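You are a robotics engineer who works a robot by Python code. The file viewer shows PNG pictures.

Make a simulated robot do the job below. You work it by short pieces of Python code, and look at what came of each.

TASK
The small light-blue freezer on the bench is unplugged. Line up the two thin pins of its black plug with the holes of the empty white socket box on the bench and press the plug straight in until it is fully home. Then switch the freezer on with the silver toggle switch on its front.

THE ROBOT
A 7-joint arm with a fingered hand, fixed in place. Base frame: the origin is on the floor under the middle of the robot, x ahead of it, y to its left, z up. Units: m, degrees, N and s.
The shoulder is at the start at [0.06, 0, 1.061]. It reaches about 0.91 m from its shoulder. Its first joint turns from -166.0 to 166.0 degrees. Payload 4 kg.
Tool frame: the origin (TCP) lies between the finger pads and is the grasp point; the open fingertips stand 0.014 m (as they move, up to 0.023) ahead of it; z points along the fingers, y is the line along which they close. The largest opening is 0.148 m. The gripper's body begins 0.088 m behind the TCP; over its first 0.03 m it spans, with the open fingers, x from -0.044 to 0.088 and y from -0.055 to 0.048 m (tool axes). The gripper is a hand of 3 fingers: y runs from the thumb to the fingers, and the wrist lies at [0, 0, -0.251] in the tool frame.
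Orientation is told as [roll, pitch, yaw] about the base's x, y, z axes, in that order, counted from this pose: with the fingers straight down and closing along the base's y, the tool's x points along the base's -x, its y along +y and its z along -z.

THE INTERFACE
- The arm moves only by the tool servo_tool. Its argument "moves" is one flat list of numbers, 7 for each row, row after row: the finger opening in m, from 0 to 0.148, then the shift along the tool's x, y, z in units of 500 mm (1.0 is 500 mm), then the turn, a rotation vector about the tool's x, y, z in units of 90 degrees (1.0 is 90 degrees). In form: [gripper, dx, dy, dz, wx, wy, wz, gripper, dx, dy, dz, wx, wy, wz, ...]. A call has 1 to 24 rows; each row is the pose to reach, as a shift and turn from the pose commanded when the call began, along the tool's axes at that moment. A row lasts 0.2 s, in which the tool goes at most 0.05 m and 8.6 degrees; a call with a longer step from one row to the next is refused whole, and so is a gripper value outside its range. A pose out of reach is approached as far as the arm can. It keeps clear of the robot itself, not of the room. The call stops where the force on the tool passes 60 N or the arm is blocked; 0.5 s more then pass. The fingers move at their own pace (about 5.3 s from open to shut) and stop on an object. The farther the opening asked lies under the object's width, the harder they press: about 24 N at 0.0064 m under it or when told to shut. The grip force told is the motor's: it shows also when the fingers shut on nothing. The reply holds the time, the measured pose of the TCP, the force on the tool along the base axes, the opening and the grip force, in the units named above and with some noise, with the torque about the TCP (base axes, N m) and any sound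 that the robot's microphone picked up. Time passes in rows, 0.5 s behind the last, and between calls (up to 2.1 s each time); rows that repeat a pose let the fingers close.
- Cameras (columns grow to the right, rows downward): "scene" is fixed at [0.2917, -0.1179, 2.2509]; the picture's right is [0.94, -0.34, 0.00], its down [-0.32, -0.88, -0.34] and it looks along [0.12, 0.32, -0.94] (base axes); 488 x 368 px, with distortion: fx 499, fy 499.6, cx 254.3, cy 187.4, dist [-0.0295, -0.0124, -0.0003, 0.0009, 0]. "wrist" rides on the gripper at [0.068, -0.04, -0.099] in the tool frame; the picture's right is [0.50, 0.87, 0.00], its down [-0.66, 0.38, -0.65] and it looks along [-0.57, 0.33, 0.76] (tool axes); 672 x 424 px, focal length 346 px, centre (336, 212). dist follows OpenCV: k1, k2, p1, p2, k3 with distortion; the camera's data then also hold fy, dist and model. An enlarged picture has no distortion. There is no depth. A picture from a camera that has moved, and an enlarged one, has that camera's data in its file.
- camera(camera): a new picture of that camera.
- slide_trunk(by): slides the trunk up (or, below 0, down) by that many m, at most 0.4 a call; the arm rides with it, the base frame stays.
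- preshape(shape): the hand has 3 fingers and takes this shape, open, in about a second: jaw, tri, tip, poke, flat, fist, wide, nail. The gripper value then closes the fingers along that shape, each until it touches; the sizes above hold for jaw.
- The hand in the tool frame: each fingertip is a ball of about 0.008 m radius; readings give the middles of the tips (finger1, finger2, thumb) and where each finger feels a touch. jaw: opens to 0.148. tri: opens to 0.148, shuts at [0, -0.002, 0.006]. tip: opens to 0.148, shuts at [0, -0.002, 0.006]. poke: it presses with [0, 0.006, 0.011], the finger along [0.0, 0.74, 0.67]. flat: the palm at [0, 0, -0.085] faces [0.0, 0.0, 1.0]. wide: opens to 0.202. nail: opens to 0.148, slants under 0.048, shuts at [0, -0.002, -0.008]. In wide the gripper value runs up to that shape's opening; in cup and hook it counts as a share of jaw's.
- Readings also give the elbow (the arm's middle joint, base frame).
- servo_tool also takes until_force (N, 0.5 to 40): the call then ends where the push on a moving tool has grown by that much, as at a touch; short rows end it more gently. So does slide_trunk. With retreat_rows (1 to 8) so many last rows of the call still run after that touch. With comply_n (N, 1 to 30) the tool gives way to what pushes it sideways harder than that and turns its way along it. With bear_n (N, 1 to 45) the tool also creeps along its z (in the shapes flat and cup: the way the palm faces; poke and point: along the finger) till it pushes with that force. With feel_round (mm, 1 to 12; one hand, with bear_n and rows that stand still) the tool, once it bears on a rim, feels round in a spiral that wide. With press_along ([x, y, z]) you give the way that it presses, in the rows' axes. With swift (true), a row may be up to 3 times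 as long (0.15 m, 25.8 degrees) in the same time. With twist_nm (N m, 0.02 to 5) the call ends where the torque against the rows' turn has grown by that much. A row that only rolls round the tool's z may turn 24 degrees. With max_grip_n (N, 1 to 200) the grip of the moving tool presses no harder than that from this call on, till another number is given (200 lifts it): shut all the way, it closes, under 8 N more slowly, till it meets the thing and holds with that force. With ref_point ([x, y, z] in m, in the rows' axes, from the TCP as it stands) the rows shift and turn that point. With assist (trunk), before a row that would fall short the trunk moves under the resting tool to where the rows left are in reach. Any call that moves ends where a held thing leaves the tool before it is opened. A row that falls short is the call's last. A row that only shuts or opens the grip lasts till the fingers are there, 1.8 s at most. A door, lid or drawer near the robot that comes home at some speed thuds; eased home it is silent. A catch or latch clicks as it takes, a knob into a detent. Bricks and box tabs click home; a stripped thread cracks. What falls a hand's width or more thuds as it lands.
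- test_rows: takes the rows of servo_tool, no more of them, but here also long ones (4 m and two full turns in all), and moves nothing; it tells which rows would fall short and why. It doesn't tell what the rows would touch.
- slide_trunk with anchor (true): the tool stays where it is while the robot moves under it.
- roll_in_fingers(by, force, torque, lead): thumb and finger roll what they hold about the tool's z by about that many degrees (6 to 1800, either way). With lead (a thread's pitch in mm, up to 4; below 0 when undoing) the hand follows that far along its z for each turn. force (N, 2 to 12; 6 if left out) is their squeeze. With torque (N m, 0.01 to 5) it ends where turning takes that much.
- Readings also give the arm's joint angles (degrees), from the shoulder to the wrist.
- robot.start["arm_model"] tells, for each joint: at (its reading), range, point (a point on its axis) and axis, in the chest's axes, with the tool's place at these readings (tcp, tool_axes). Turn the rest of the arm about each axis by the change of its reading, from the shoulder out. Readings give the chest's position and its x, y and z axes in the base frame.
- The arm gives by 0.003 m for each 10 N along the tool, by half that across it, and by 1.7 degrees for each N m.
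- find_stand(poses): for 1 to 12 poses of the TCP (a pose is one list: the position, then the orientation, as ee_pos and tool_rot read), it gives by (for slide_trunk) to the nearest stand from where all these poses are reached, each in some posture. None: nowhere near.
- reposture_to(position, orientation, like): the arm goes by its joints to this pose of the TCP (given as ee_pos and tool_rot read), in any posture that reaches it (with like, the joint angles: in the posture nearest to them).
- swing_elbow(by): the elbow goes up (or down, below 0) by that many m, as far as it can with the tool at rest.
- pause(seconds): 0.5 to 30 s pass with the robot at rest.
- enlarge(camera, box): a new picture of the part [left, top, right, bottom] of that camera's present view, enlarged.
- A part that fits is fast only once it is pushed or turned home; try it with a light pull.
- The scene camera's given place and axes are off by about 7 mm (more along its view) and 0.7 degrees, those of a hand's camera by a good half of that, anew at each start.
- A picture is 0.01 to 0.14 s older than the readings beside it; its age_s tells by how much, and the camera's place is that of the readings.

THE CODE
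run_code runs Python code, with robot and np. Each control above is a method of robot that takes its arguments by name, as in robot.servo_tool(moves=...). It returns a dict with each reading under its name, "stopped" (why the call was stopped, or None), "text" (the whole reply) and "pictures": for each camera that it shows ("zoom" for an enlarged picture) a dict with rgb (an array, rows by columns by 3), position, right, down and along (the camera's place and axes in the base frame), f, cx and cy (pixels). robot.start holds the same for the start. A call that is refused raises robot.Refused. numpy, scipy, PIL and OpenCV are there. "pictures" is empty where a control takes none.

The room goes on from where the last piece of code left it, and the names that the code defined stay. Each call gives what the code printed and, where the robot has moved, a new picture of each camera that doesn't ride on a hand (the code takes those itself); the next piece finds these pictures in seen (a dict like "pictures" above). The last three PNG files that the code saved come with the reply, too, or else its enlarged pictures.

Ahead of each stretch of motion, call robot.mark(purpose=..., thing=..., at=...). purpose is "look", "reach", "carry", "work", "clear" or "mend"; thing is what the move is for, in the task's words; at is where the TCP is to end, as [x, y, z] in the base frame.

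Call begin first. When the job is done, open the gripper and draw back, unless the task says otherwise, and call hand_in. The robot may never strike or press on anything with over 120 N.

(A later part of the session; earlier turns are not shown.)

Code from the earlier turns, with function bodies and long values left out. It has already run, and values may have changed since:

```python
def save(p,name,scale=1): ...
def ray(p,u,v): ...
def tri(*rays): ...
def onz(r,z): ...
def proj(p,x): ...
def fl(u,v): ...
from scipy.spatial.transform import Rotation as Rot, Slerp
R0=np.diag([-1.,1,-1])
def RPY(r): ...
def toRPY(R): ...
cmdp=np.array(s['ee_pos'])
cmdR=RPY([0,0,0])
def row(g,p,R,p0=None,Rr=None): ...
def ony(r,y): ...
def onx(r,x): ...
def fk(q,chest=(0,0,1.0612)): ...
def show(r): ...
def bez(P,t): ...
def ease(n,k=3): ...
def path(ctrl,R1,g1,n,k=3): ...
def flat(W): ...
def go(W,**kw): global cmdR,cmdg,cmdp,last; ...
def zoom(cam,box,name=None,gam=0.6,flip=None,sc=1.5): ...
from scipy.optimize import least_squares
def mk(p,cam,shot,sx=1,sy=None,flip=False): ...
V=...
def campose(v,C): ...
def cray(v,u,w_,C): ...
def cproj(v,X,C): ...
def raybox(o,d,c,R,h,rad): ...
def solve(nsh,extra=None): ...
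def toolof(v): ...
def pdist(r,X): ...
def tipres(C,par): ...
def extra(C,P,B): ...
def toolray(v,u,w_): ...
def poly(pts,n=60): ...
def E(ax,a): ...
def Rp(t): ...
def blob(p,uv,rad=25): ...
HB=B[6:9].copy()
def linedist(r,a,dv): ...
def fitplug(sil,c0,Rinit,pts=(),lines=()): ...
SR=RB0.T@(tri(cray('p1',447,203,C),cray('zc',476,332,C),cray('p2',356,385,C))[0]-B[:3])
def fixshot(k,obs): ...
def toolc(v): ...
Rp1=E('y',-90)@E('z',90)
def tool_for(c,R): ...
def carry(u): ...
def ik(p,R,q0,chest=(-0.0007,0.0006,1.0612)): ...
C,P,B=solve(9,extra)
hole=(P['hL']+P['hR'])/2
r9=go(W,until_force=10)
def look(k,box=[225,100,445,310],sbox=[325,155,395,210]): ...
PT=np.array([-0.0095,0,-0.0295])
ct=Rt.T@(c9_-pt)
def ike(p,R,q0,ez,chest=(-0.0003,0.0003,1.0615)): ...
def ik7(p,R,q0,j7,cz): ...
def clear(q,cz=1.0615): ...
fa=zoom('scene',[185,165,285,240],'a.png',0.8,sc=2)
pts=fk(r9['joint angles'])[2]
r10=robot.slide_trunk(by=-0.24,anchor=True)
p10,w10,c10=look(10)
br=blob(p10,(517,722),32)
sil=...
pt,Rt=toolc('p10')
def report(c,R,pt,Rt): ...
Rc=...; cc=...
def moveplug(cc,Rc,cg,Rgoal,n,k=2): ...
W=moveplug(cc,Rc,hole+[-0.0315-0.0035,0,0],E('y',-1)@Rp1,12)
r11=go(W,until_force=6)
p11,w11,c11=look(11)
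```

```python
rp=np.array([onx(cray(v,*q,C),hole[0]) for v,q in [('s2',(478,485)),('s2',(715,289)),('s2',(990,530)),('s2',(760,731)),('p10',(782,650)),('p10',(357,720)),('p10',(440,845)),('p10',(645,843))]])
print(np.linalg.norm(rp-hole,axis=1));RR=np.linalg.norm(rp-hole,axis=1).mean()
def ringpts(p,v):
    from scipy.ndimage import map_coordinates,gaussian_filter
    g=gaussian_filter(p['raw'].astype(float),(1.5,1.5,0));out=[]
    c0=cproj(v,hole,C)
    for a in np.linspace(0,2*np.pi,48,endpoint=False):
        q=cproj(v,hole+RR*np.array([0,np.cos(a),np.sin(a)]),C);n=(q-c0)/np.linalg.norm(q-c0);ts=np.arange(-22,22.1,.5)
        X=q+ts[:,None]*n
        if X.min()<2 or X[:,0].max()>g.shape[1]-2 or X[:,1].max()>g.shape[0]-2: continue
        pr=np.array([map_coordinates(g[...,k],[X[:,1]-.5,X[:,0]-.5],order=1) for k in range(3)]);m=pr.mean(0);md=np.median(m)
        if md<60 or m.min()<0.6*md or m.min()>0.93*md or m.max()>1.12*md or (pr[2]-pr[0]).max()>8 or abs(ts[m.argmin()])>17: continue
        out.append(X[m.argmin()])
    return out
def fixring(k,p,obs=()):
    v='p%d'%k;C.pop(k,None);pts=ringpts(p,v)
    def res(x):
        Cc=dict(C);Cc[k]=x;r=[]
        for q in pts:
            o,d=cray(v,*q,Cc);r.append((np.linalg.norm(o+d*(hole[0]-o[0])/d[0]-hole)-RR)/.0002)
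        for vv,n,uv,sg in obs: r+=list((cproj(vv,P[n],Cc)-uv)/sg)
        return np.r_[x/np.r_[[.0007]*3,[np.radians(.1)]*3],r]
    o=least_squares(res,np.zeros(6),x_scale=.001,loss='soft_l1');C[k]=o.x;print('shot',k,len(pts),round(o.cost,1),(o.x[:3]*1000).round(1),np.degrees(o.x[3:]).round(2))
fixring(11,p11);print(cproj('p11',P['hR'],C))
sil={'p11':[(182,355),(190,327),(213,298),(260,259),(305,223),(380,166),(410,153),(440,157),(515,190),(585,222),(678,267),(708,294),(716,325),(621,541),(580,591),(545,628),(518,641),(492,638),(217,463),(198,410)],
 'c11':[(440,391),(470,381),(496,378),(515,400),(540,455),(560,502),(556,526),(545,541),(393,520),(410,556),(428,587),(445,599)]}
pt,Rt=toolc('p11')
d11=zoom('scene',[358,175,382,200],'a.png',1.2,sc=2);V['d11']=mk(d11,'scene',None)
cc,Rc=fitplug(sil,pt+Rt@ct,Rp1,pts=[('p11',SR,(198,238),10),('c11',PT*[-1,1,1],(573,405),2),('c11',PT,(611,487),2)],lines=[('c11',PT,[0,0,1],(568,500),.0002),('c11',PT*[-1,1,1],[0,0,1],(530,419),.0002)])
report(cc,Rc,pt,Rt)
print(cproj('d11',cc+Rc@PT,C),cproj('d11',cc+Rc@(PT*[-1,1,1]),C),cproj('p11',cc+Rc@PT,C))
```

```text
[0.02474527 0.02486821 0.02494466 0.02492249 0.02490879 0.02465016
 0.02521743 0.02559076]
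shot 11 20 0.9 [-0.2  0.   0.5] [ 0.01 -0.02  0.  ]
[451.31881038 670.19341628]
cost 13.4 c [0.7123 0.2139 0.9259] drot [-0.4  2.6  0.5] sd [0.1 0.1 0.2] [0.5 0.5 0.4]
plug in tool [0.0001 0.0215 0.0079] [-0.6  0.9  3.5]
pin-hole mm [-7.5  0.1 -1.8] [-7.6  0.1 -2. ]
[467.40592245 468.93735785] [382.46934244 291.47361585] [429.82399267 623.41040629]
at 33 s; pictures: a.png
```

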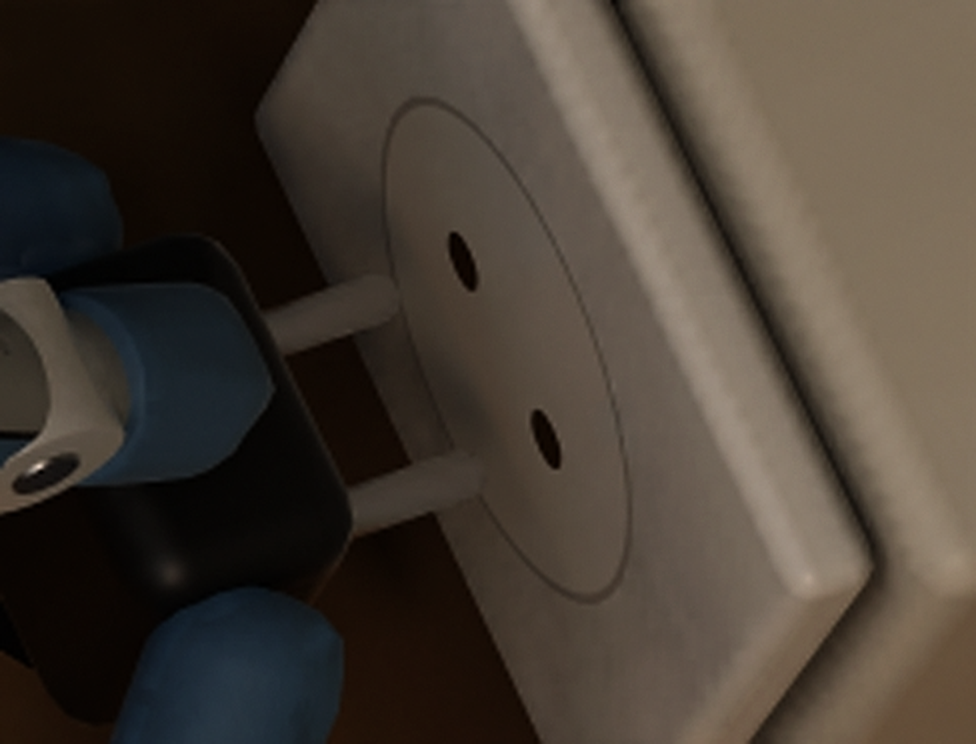

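```python
W=moveplug(cc,Rc,np.array([cc[0]+0.003,hole[1]+0.0002,hole[2]+0.0003]),E('y',-1.2)@Rp1,5,1)
p_,R_=W[-1][1:]
W+=[(0.0,p_+[0.001*i,0,0],R_) for i in range(1,10)]
robot.mark(purpose='work',thing='black plug',at=[float(x) for x in p_+[0.022,0,0]])
r12=go(W,until_force=7)
print(clear(r12['joint angles'],r12['chest position'][2]))
p12,w12,c12=look(12)
d12=zoom('scene',[358,175,382,200],'a.png',0.9,sc=2);V['d12']=mk(d12,'scene',None)
```

```text
time_s: 36.6
ee_pos: [0.7155, 0.2158, 0.9483]
tool_rot: [-91.9, 3.1, 90.5]
force: [-4.5, 1.7, 1.6]
moment: [0.16, 0.22, -0.01]
gripper_width: 0.019
gripper_force: 23.9
shape: jaw
fingertips: [[0.0226, 0.0108, 0.0042], [-0.0218, 0.0112, 0.0036], [0.0005, -0.0037, 0.0044]]
touch: [[0.019, 0.011, 0.0037], [-0.0175, 0.0111, 0.0044], [0.0004, 0.0016, 0.0033]]
joint angles: [-78.2, 53.8, -78.0, 101.8, 15.0, -23.6, -144.5]
elbow: [0.1481, 0.2663, 1.0124]
joints allow a turn about the tool's z of: [360.0, -150.0]
trunk travel left (down, up): [-0.256, 0.334]
chest position: [-0.0005, -0.0004, 0.8207]
chest axes: [[1.0, 0.0, 0.0003], [0.0, 1.0, -0.0003], [-0.0003, 0.0003, 1.0]]
(0.053, array([0.345, 0.244, 0.978]), 0.154)
[0.7154 0.2162 0.9505] [0.7161 0.2154 0.9491] [0.34 0.45 0.17]
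at 37 s; pictures: scene, b.png, c.png, a.png
```

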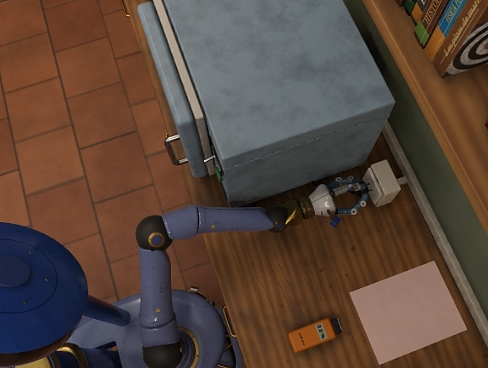

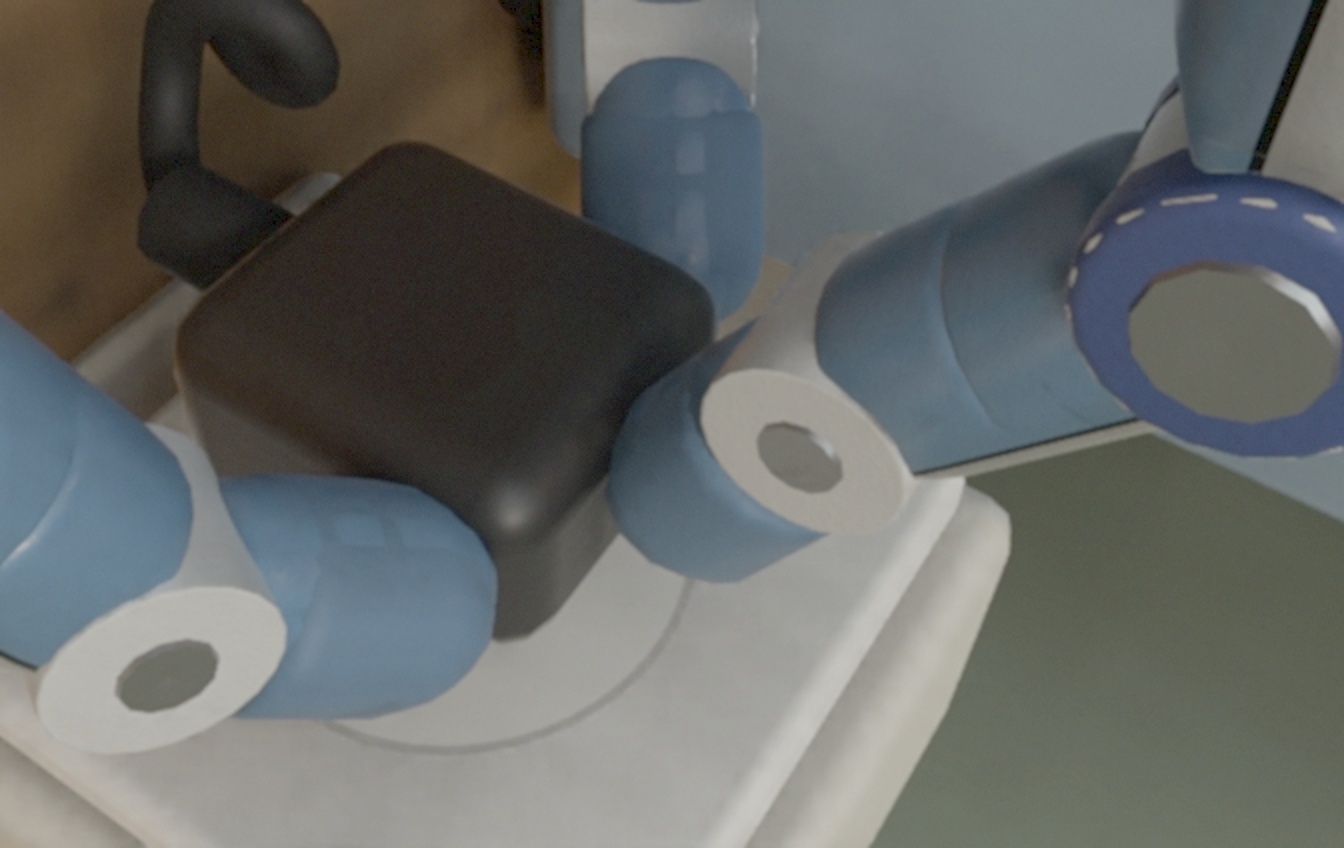

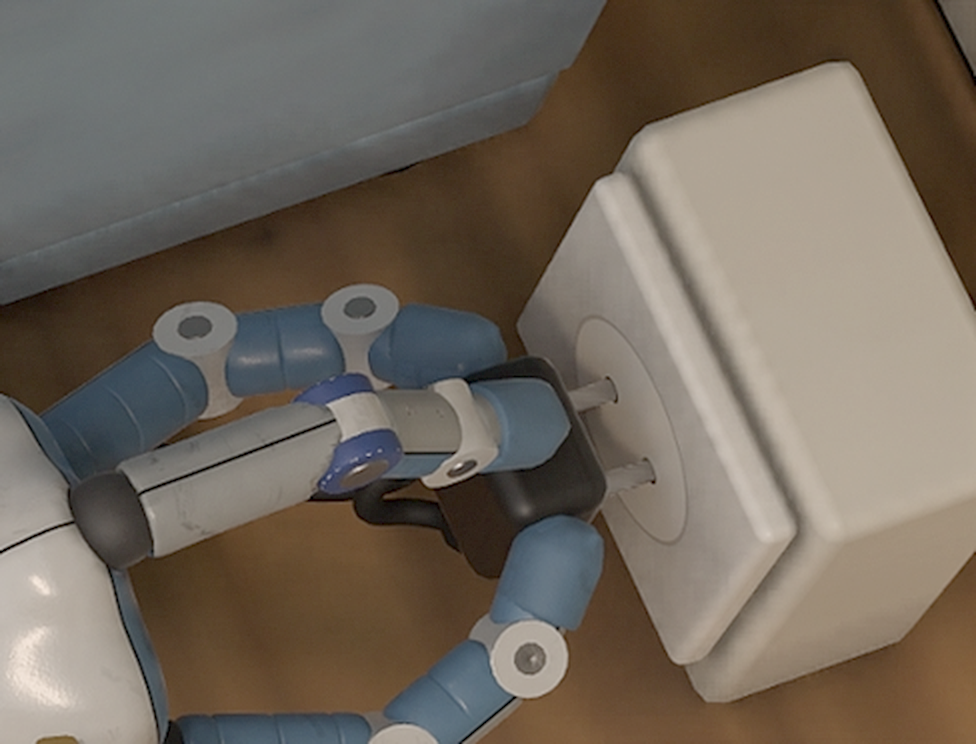

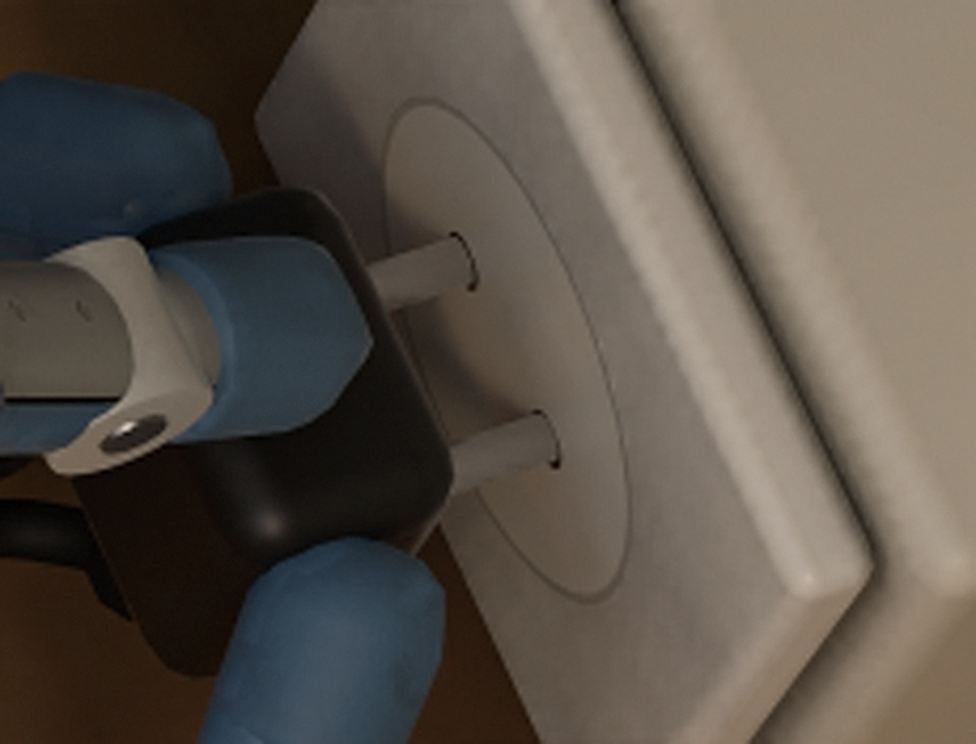

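```python
fixring(12,p12)
sil={'p12':[(173,350),(182,320),(205,291),(250,252),(297,214),(372,155),(402,141),(432,145),(510,183),(580,216),(676,264),(706,291),(714,322),(618,536),(578,587),(545,625),(518,639),(494,638),(212,465),(190,408)],
 'd12':[(160,224),(220,202),(285,186),(322,194),(350,240),(400,350),(440,432),(454,480),(445,520),(420,548),(85,500),(120,575),(160,655),(190,675)]}
pt,Rt=toolc('p12')
cc,Rc=fitplug(sil,pt+Rt@ct,Rp1,pts=[('p12',SR,(180,222),10)],lines=[('d12',PT,[0,0,1],(460,468),.0002),('d12',PT,[0,0,1],(535,441),.0002),('d12',PT*[-1,1,1],[0,0,1],(380,288),.0002),('d12',PT*[-1,1,1],[0,0,1],(455,263),.0002)])
report(cc,Rc,pt,Rt);print('gap',hole[0]-cc[0]-HB[2],pt)
```

```text
shot 12 11 1.6 [-0.1 -0.1 -1.3] [-0.02  0.03 -0.  ]
cost 16.9 c [0.7226 0.2143 0.9279] drot [-1.   1.8 -0.8] sd [0.1 0.1 0.1] [0.5 0.5 0.3]
plug in tool [0.0007 0.0215 0.0067] [-3.5  1.4  2.1]
pin-hole mm [ 2.5 -0.2  0.6] [ 2.9 -0.2  0.3]
gap 0.014499772573821325 [0.7152378  0.21606643 0.9491264 ]
at 37 s; pictures: none, as the robot has not moved
```

```python
W=[(0.0,cmdp+[0.00125*i,0,-0.0012*min(1,i/4)],cmdR) for i in range(1,19)]
robot.mark(purpose='work',thing='black plug',at=[float(x) for x in pt+[0.0145,0,-0.001]])
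r13=go(W,until_force=22)
print(clear(r13['joint angles'],r13['chest position'][2]))
p13,w13,c13=look(13)
d13=zoom('scene',[358,175,382,200],'a.png',0.9,sc=2);V['d13']=mk(d13,'scene',None)
```

```text
time_s: 40.5
ee_pos: [0.7238, 0.2158, 0.9494]
tool_rot: [-91.9, 3.3, 90.4]
force: [-9.0, 2.0, 2.8]
moment: [0.05, 0.13, 0.0]
gripper_width: 0.0213
gripper_force: 24.3
shape: jaw
fingertips: [[0.0231, 0.0102, 0.0031], [-0.0232, 0.0089, 0.0044], [0.0007, -0.0036, 0.0028]]
touch: [[0.0179, 0.0102, 0.003], [-0.0176, 0.0093, 0.003], [-0.0002, 0.0023, 0.0036]]
joint angles: [-76.5, 54.6, -77.5, 99.8, 14.5, -23.1, -143.8]
elbow: [0.1614, 0.2651, 1.0087]
joints allow a turn about the tool's z of: [360.0, -150.0]
trunk travel left (down, up): [-0.256, 0.334]
chest position: [-0.0006, -0.0004, 0.8207]
chest axes: [[1.0, -0.0003, 0.001], [0.0003, 1.0, -0.0003], [-0.001, 0.0003, 1.0]]
stopped in row 17: the force on the tool changed by as much as was asked; the commanded pose now lies on the row's line, as far along as the tool got
(0.051, array([0.347, 0.246, 0.978]), 0.154)
[0.7253 0.214  0.9499] [0.7238 0.2158 0.9494] [ 0.08 -0.    0.08]
at 41 s; pictures: scene, b.png, c.png, a.png
```

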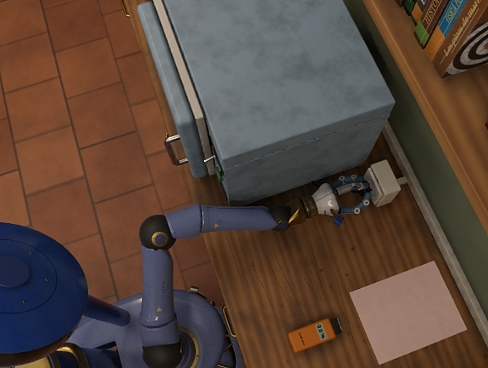

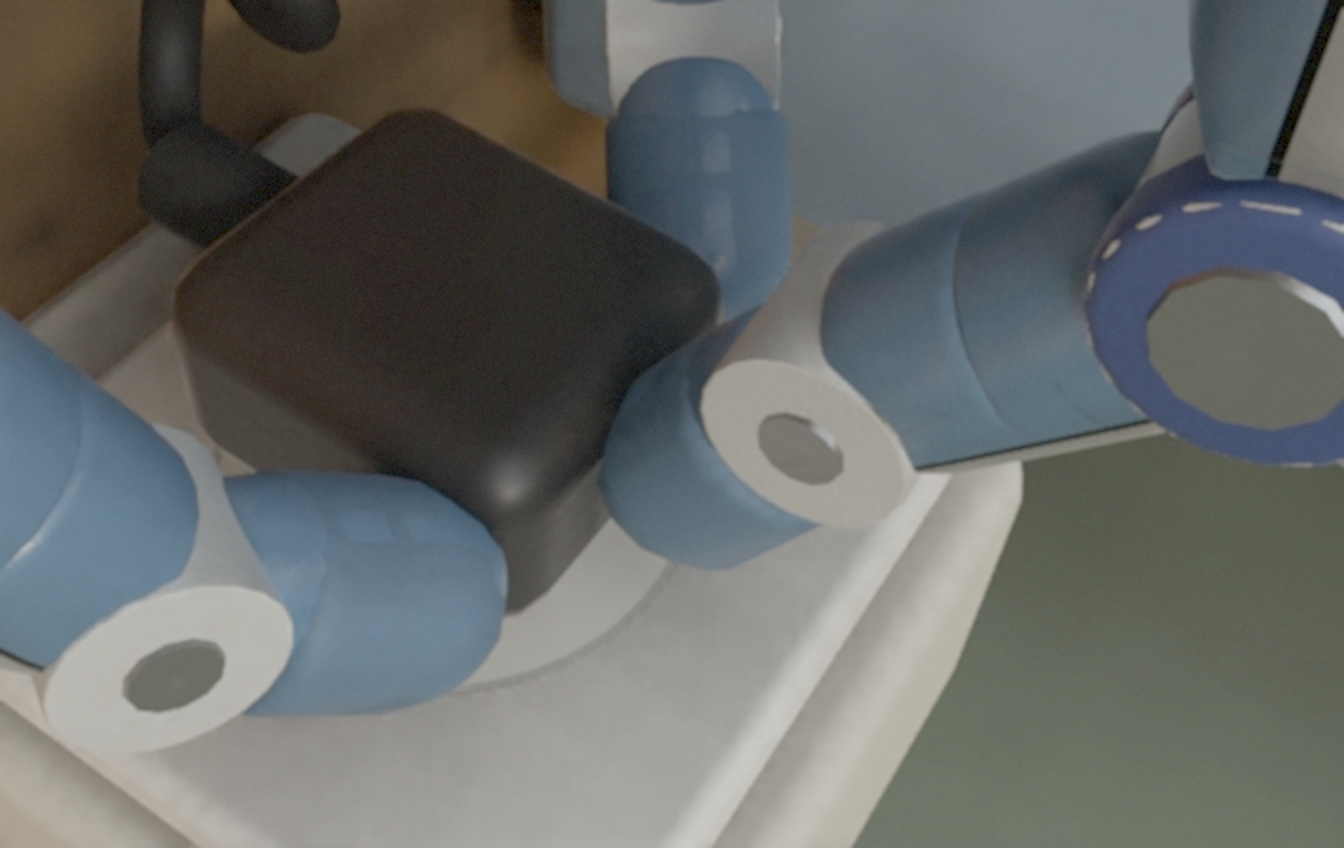

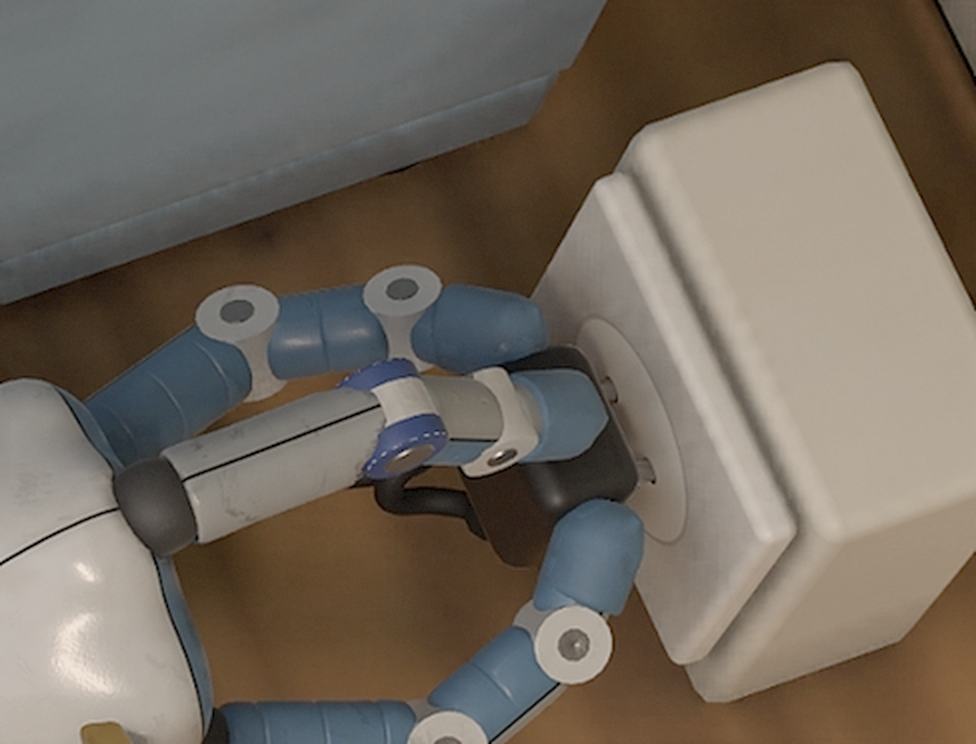

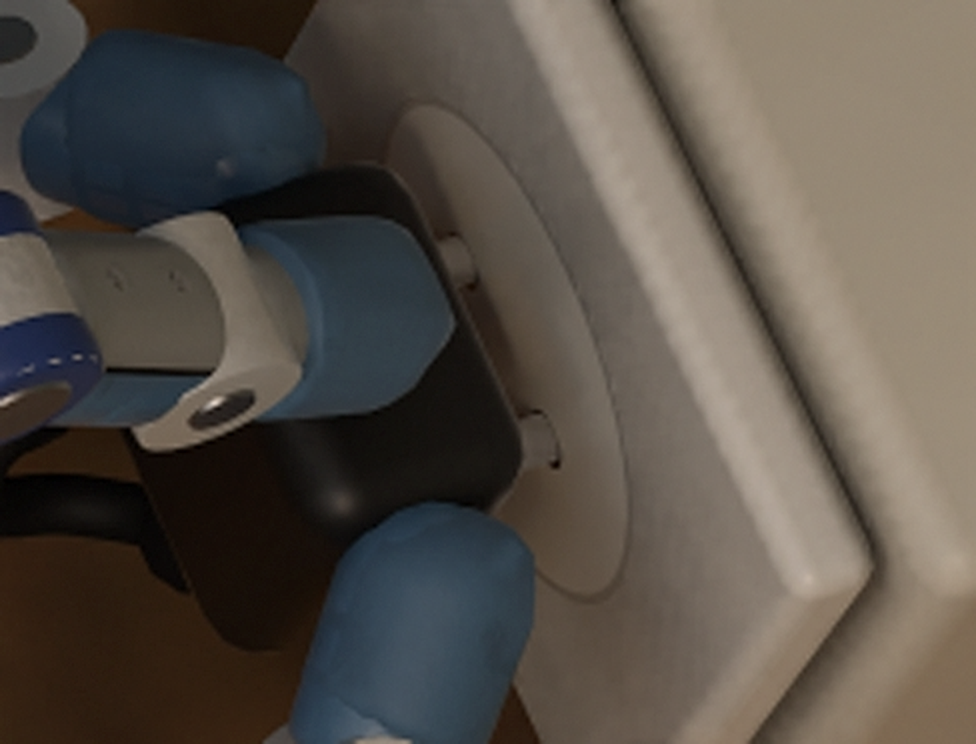

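```python
fixring(13,p13)
sil={'p13':[(173,310),(182,281),(208,249),(250,214),(298,178),(380,121),(405,109),(438,113),(520,155),(605,200),(680,241),(712,268),(721,300),(608,520),(570,565),(535,600),(515,613),(250,469),(215,444),(197,410),(185,365)],
 'd13':[(235,202),(290,182),(355,165),(392,174),(420,220),(465,315),(508,408),(522,450),(514,484),(495,510),(140,470),(175,550),(215,630),(245,650)]}
pt,Rt=toolc('p13')
cc,Rc=fitplug(sil,pt+Rt@ct,Rp1,pts=[('p13',SR,(180,180),10)],lines=[('d13',PT,[0,0,1],(535,441),.0002),('d13',PT*[-1,1,1],[0,0,1],(455,263),.0002)])
report(cc,Rc,pt,Rt);print('gap',hole[0]-cc[0]-HB[2],pt)
print([(Rc.T@(pt+Rt@f-cc)).round(4) for f in r13['touch']],[(pt+Rt@f).round(4) for f in r13['fingertips']])
print('cord dist',np.linalg.norm(cc+Rc@SR-P['cord']))
save(w13,'a.png',1.5)
zoom('wrist',[340,220,560,424],'b.png',0.45,sc=1.5);
```

```text
shot 13 4 1.0 [-0.4  0.9 -0.2] [0.01 0.02 0.03]
cost 6.6 c [0.7292 0.2141 0.928 ] drot [-0.2  3.1 -0.8] sd [0.1 0.1 0.2] [0.5 0.5 0.4]
plug in tool [-0.0004  0.0218  0.0035] [-5.   1.3  3. ]
pin-hole mm [ 9.1 -0.4 -0. ] [ 9.5 -0.3 -0.1]
gap 0.007894886734660801 [0.72489729 0.21492058 0.94965744]
[array([-0.0177, -0.0125,  0.0012]), array([ 0.0178, -0.0115,  0.002 ]), array([ 0.0008, -0.0194,  0.0016])] [array([0.7285, 0.1913, 0.9409]), array([0.7294, 0.2376, 0.9396]), array([0.7276, 0.2145, 0.9534])]
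cord dist 0.14187540702395107
at 41 s; pictures: a.png, b.png
```

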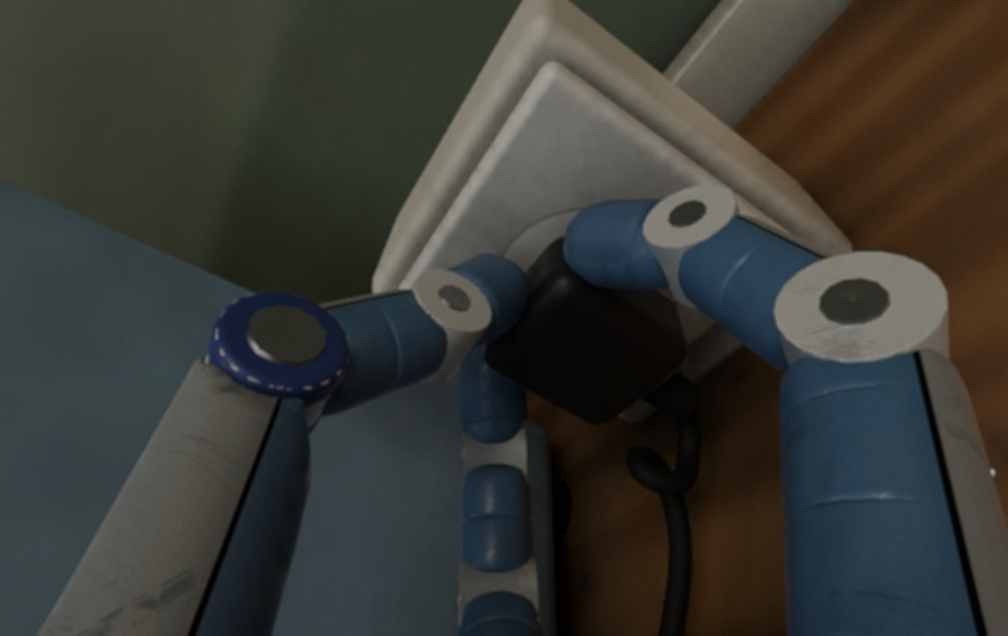

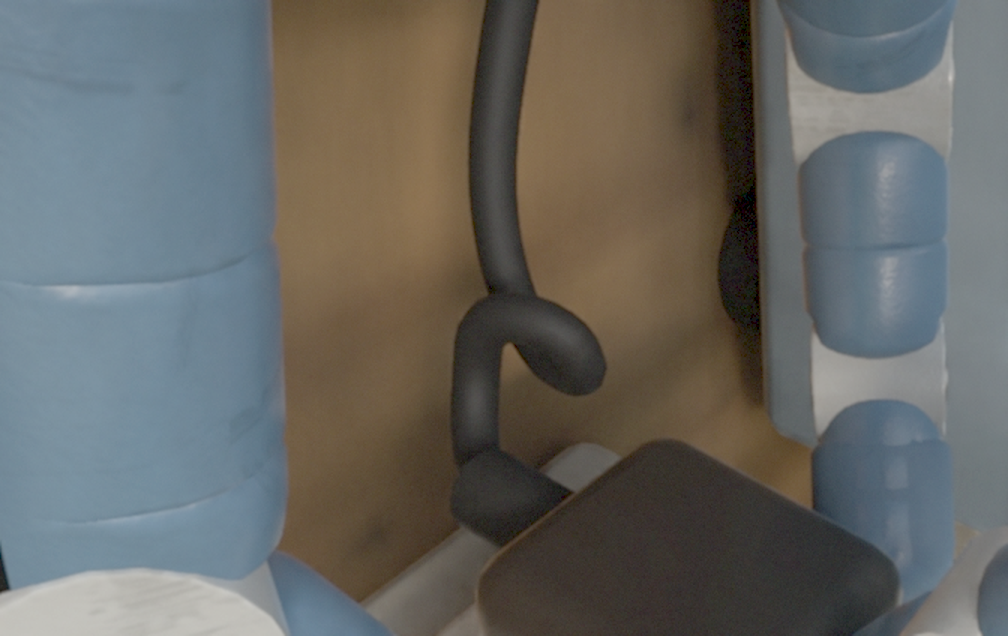

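```python
cmdR=W[-1][2];cmdp=np.array([0.727,W[-1][1][1],W[-1][1][2]])
W=[(0.0,cmdp+[0.001*i-0.0005*min(i,2),0,-0.004*min(1,i/4)-0.00008*i],cmdR) for i in range(1,18)]
robot.mark(purpose='work',thing='black plug',at=[0.733,0.215,0.947])
r14=go(W,until_force=25)
print(clear(r14['joint angles'],r14['chest position'][2]))
p14,w14,c14=look(14)
d14=zoom('scene',[358,175,382,200],'a.png',0.9,sc=2);V['d14']=mk(d14,'scene',None)
```

```text
time_s: 44.1
ee_pos: [0.7257, 0.2156, 0.9489]
tool_rot: [-92.0, 3.4, 90.4]
force: [-10.4, 0.9, 4.1]
moment: [0.01, 0.11, -0.06]
gripper_width: 0.0213
gripper_force: 23.9
shape: jaw
fingertips: [[0.0225, 0.0089, 0.0035], [-0.0234, 0.0074, 0.0025], [-0.0001, -0.0041, 0.0033]]
touch: [[0.0173, 0.0085, 0.0035], [-0.0176, 0.0079, 0.0032], [-0.0003, 0.0009, 0.003]]
joint angles: [-76.2, 55.2, -77.6, 99.5, 14.4, -23.1, -143.2]
elbow: [0.1625, 0.2657, 1.0087]
joints allow a turn about the tool's z of: [360.0, -150.0]
trunk travel left (down, up): [-0.256, 0.334]
chest position: [-0.0018, 0.0003, 0.8207]
chest axes: [[1.0, -0.0005, 0.0014], [0.0005, 1.0, -0.0001], [-0.0014, 0.0001, 1.0]]
stopped in row 15: the force on the tool changed by as much as was asked; the commanded pose now lies on the row's line, as far along as the tool got
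(0.05, array([0.348, 0.247, 0.976]), 0.153)
[0.7259 0.2156 0.9488] [0.7257 0.2156 0.9489] [0.07 0.02 0.05]
at 44 s; pictures: scene, b.png, c.png, a.png
```

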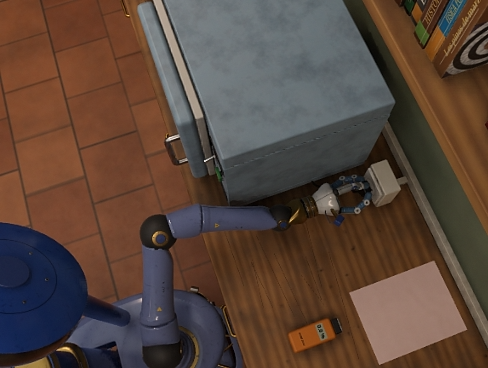

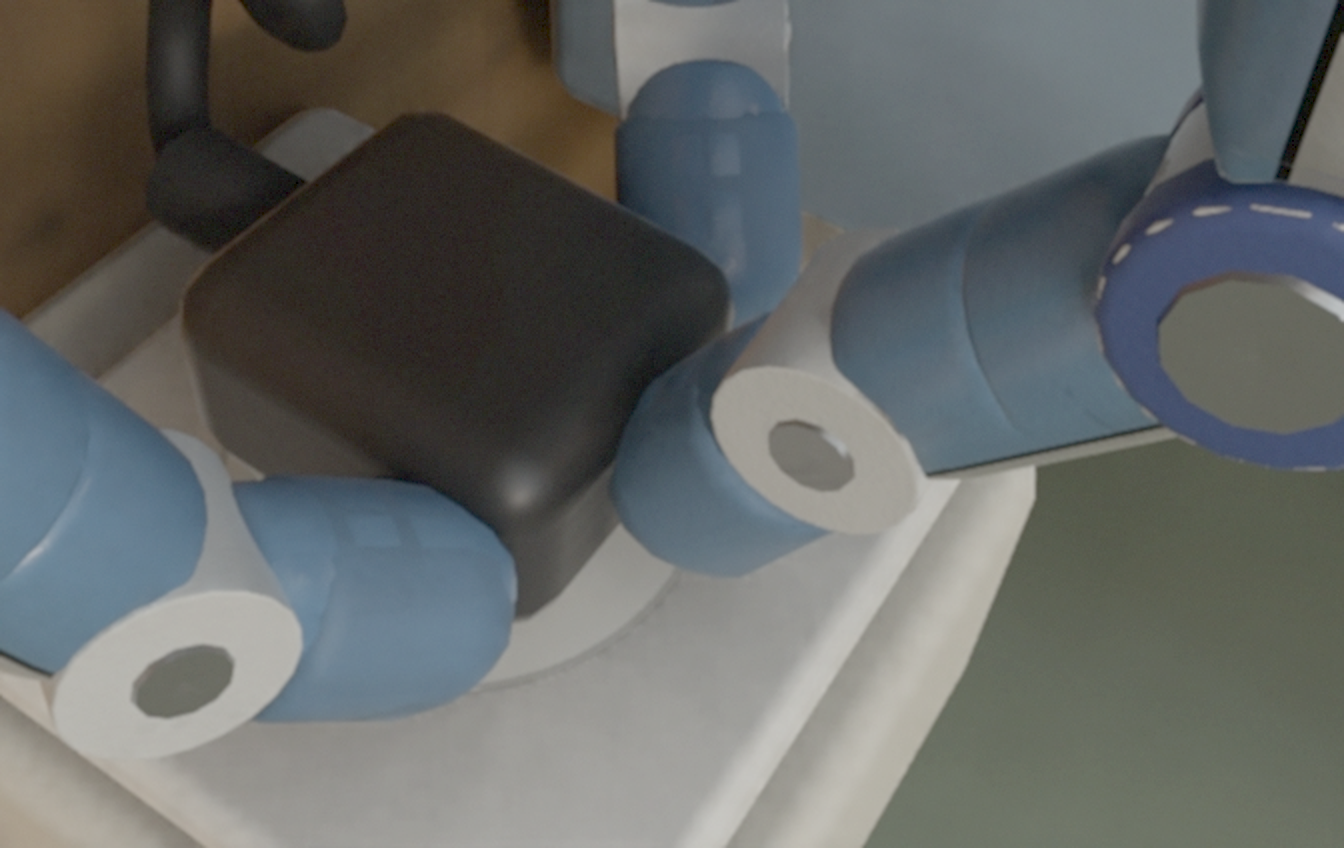

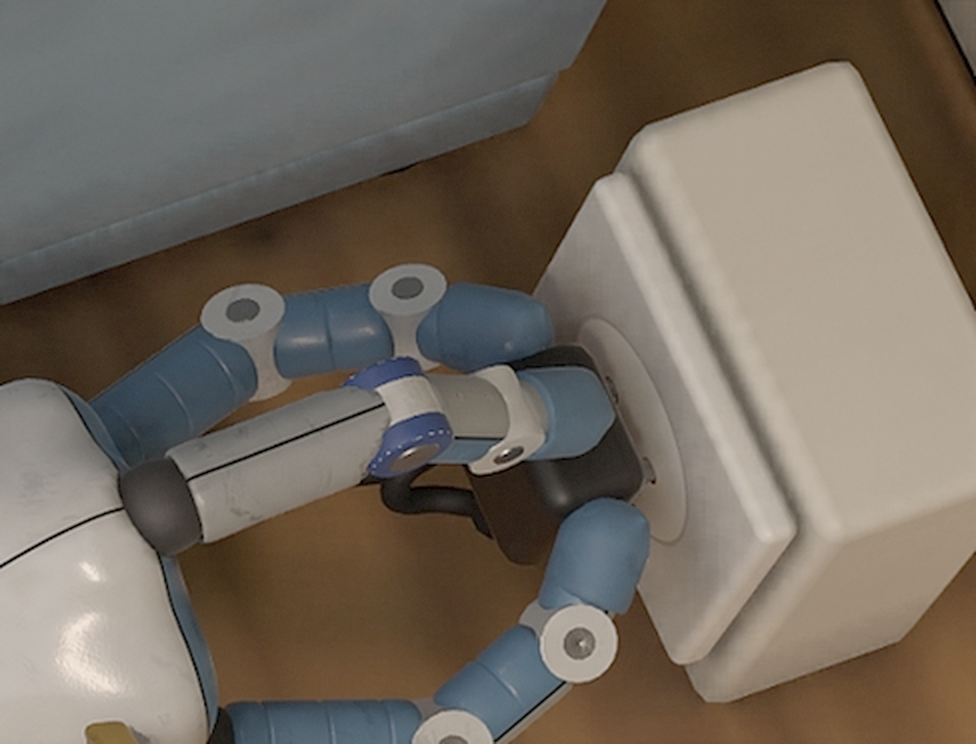

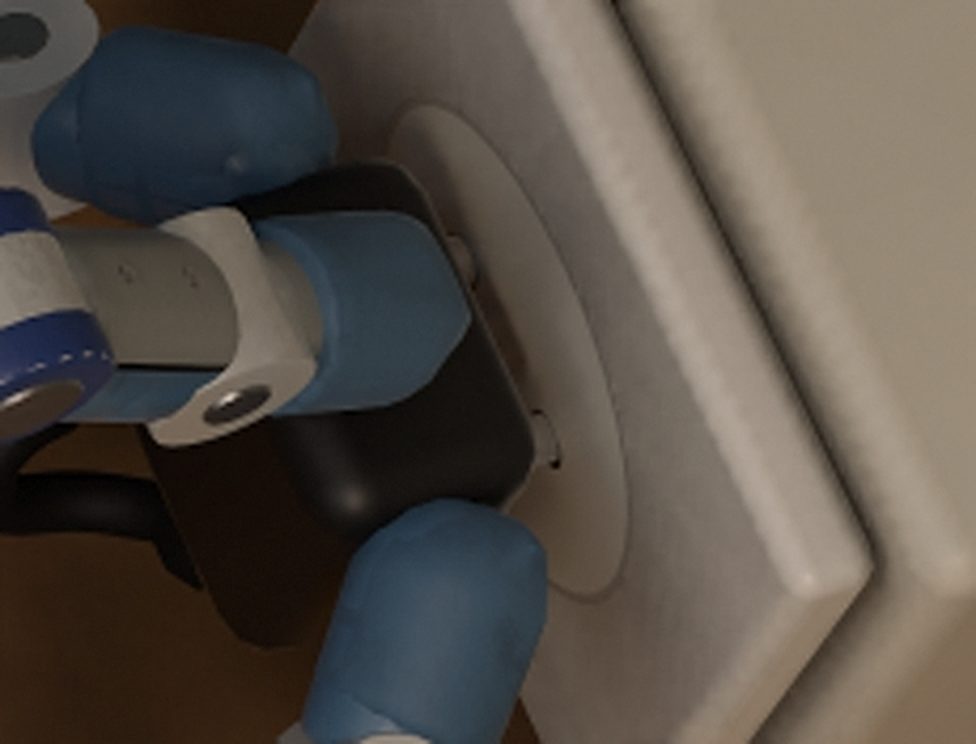

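```python
cmdR=W[-1][2]
dirn=np.array([1,0,-0.42]);dirn/=np.linalg.norm(dirn)
robot.mark(purpose='work',thing='black plug',at=[0.733,0.215,0.947])
r15=go([(0.0,cmdp,cmdR)]*12,bear_n=40,press_along=[float(x) for x in cmdR.T@dirn])
print(clear(r15['joint angles'],r15['chest position'][2]))
p15,w15,c15=look(15)
d15=zoom('scene',[358,175,382,200],'a.png',0.9,sc=2);V['d15']=mk(d15,'scene',None)
```

```text
time_s: 46.6
ee_pos: [0.7268, 0.2157, 0.9482]
tool_rot: [-92.4, 3.2, 90.4]
force: [-37.0, -0.3, 11.6]
mean force: [-32.67, -0.26, 10.77]
moment: [0.01, 0.24, -0.05]
gripper_width: 0.022
gripper_force: 24.1
shape: jaw
fingertips: [[0.0225, 0.0089, 0.0035], [-0.0222, 0.0066, 0.0026], [0.0, -0.0044, 0.0044]]
touch: [[0.0175, 0.0095, 0.0034], [-0.0183, 0.0073, 0.0016], [-0.0001, -0.0005, 0.0036]]
joint angles: [-75.3, 55.9, -77.2, 98.7, 14.5, -23.1, -142.7]
elbow: [0.1654, 0.2639, 1.0035]
joints allow a turn about the tool's z of: [360.0, -160.0]
trunk travel left (down, up): [-0.256, 0.334]
chest position: [-0.002, -0.0001, 0.8215]
chest axes: [[1.0, 0.0001, 0.0045], [-0.0001, 1.0, 0.0001], [-0.0045, -0.0001, 1.0]]
(0.048, array([0.346, 0.249, 0.975]), 0.152)
[0.7282 0.2146 0.9488] [0.7257 0.2156 0.9489] [ 0.15 -0.15  0.07]
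at 47 s; pictures: scene, b.png, c.png, a.png
```

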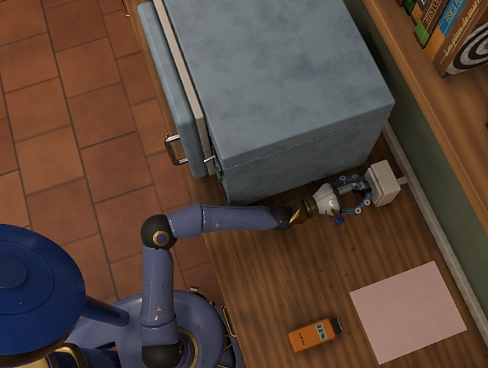

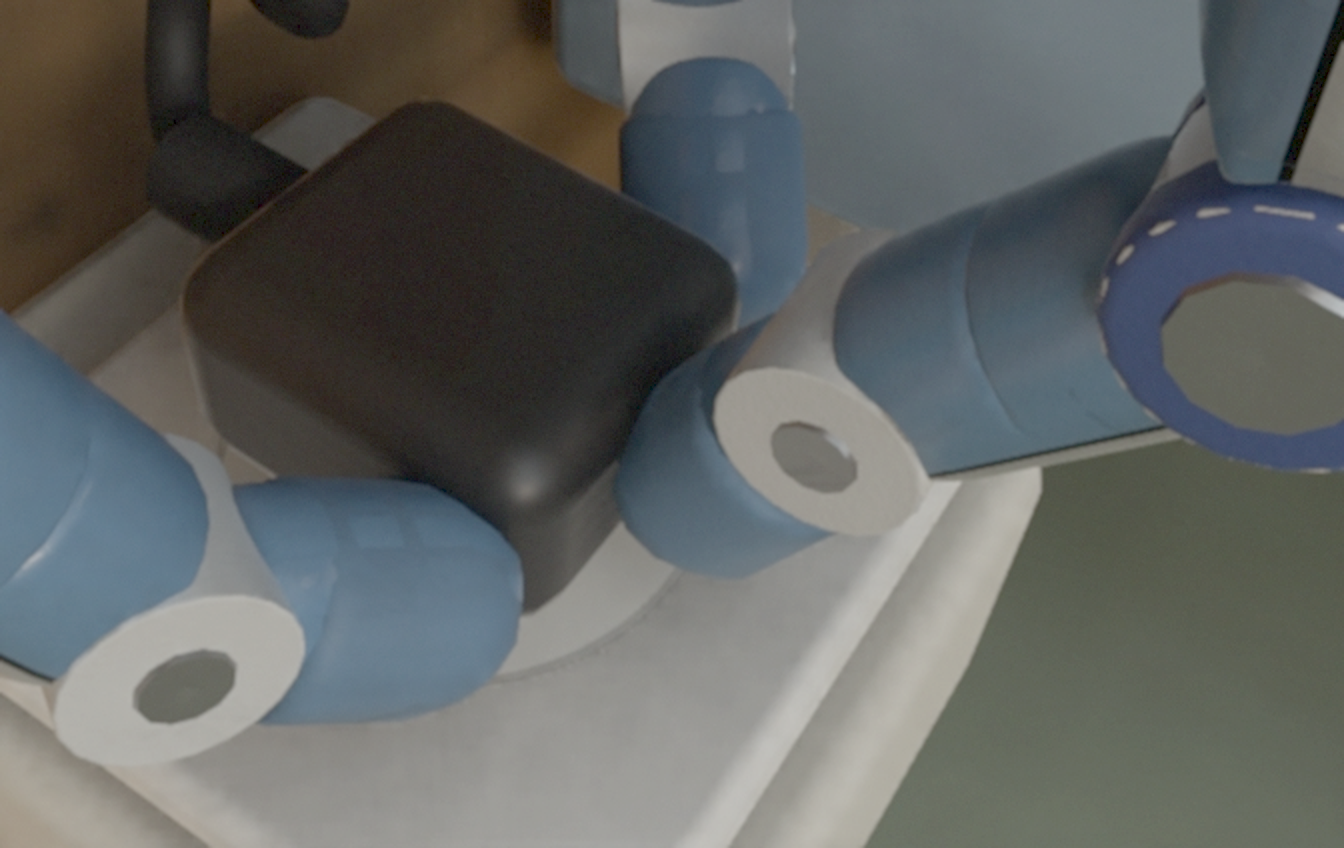

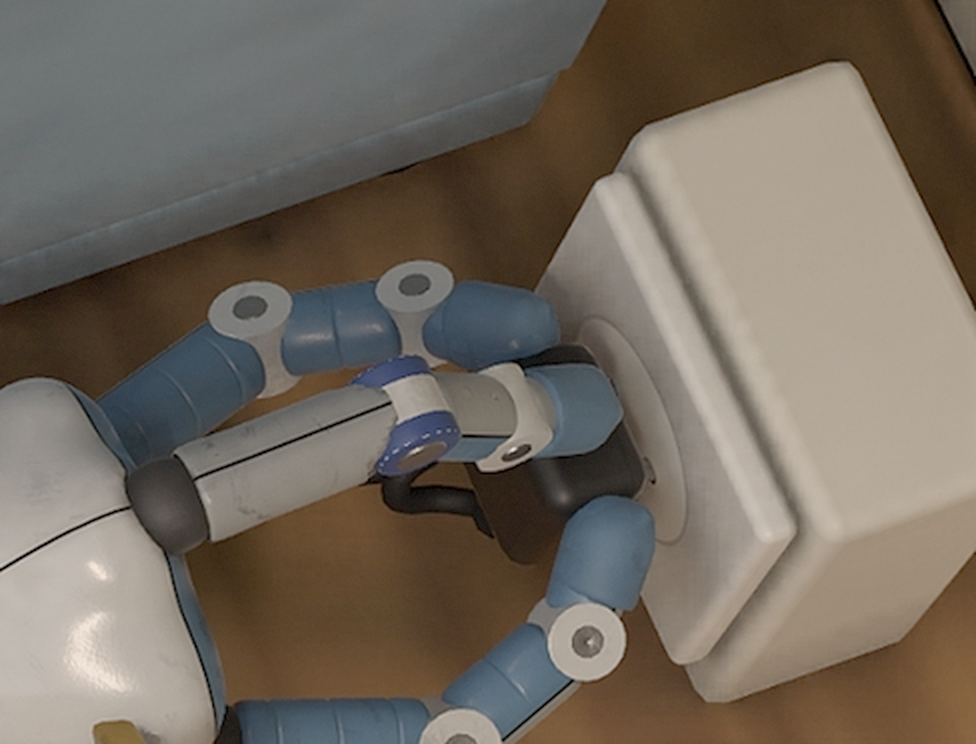

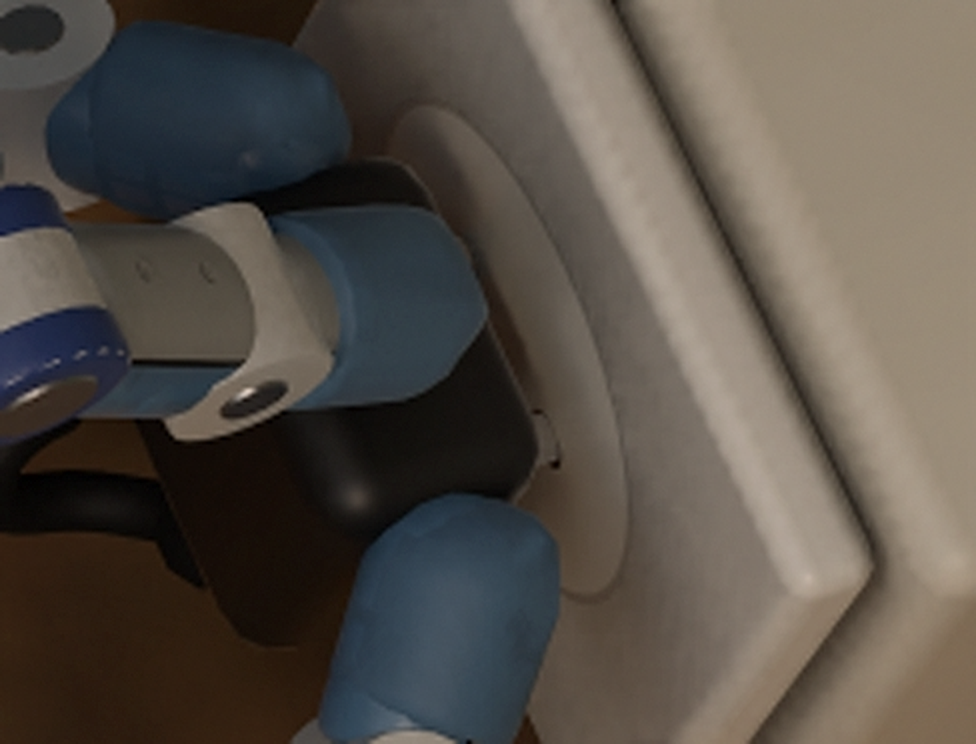

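```python
W=[(0.0,cmdp+[0.003*max(0,i-5)/5,0,-0.007*min(1,i/6)],cmdR) for i in range(1,11)]
robot.mark(purpose='work',thing='black plug',at=[0.733,0.215,0.946])
r16=go(W)
print(clear(r16['joint angles'],r16['chest position'][2]))
p16,w16,c16=look(16)
d16=zoom('scene',[358,175,382,200],'a.png',0.9,sc=2);V['d16']=mk(d16,'scene',None)
```

```text
time_s: 48.8
ee_pos: [0.7337, 0.2157, 0.9453]
tool_rot: [-92.9, 3.2, 90.5]
force: [-30.6, -0.9, 19.6]
moment: [-0.01, 0.0, 0.0]
gripper_width: 0.0222
gripper_force: 23.9
shape: jaw
fingertips: [[0.0239, 0.007, 0.0031], [-0.0231, 0.0046, 0.0023], [-0.0003, -0.0057, 0.0035]]
touch: [[0.018, 0.0072, 0.0031], [-0.0184, 0.0057, 0.0026], [0.0, -0.001, 0.0033]]
joint angles: [-74.2, 57.2, -76.9, 97.9, 15.2, -24.0, -142.1]
elbow: [0.1699, 0.2655, 0.9971]
joints allow a turn about the tool's z of: [360.0, -160.0]
trunk travel left (down, up): [-0.256, 0.334]
chest position: [-0.0019, -0.0002, 0.8215]
chest axes: [[1.0, 0.0001, 0.0045], [-0.0001, 1.0, 0.0004], [-0.0045, -0.0004, 1.0]]
heard: snap
(0.046, array([0.345, 0.251, 0.97 ]), 0.151)
[0.7337 0.2151 0.9443] [0.7287 0.2156 0.9419] [ 0.46 -0.7   0.19]
at 49 s; pictures: scene, b.png, c.png, a.png
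```

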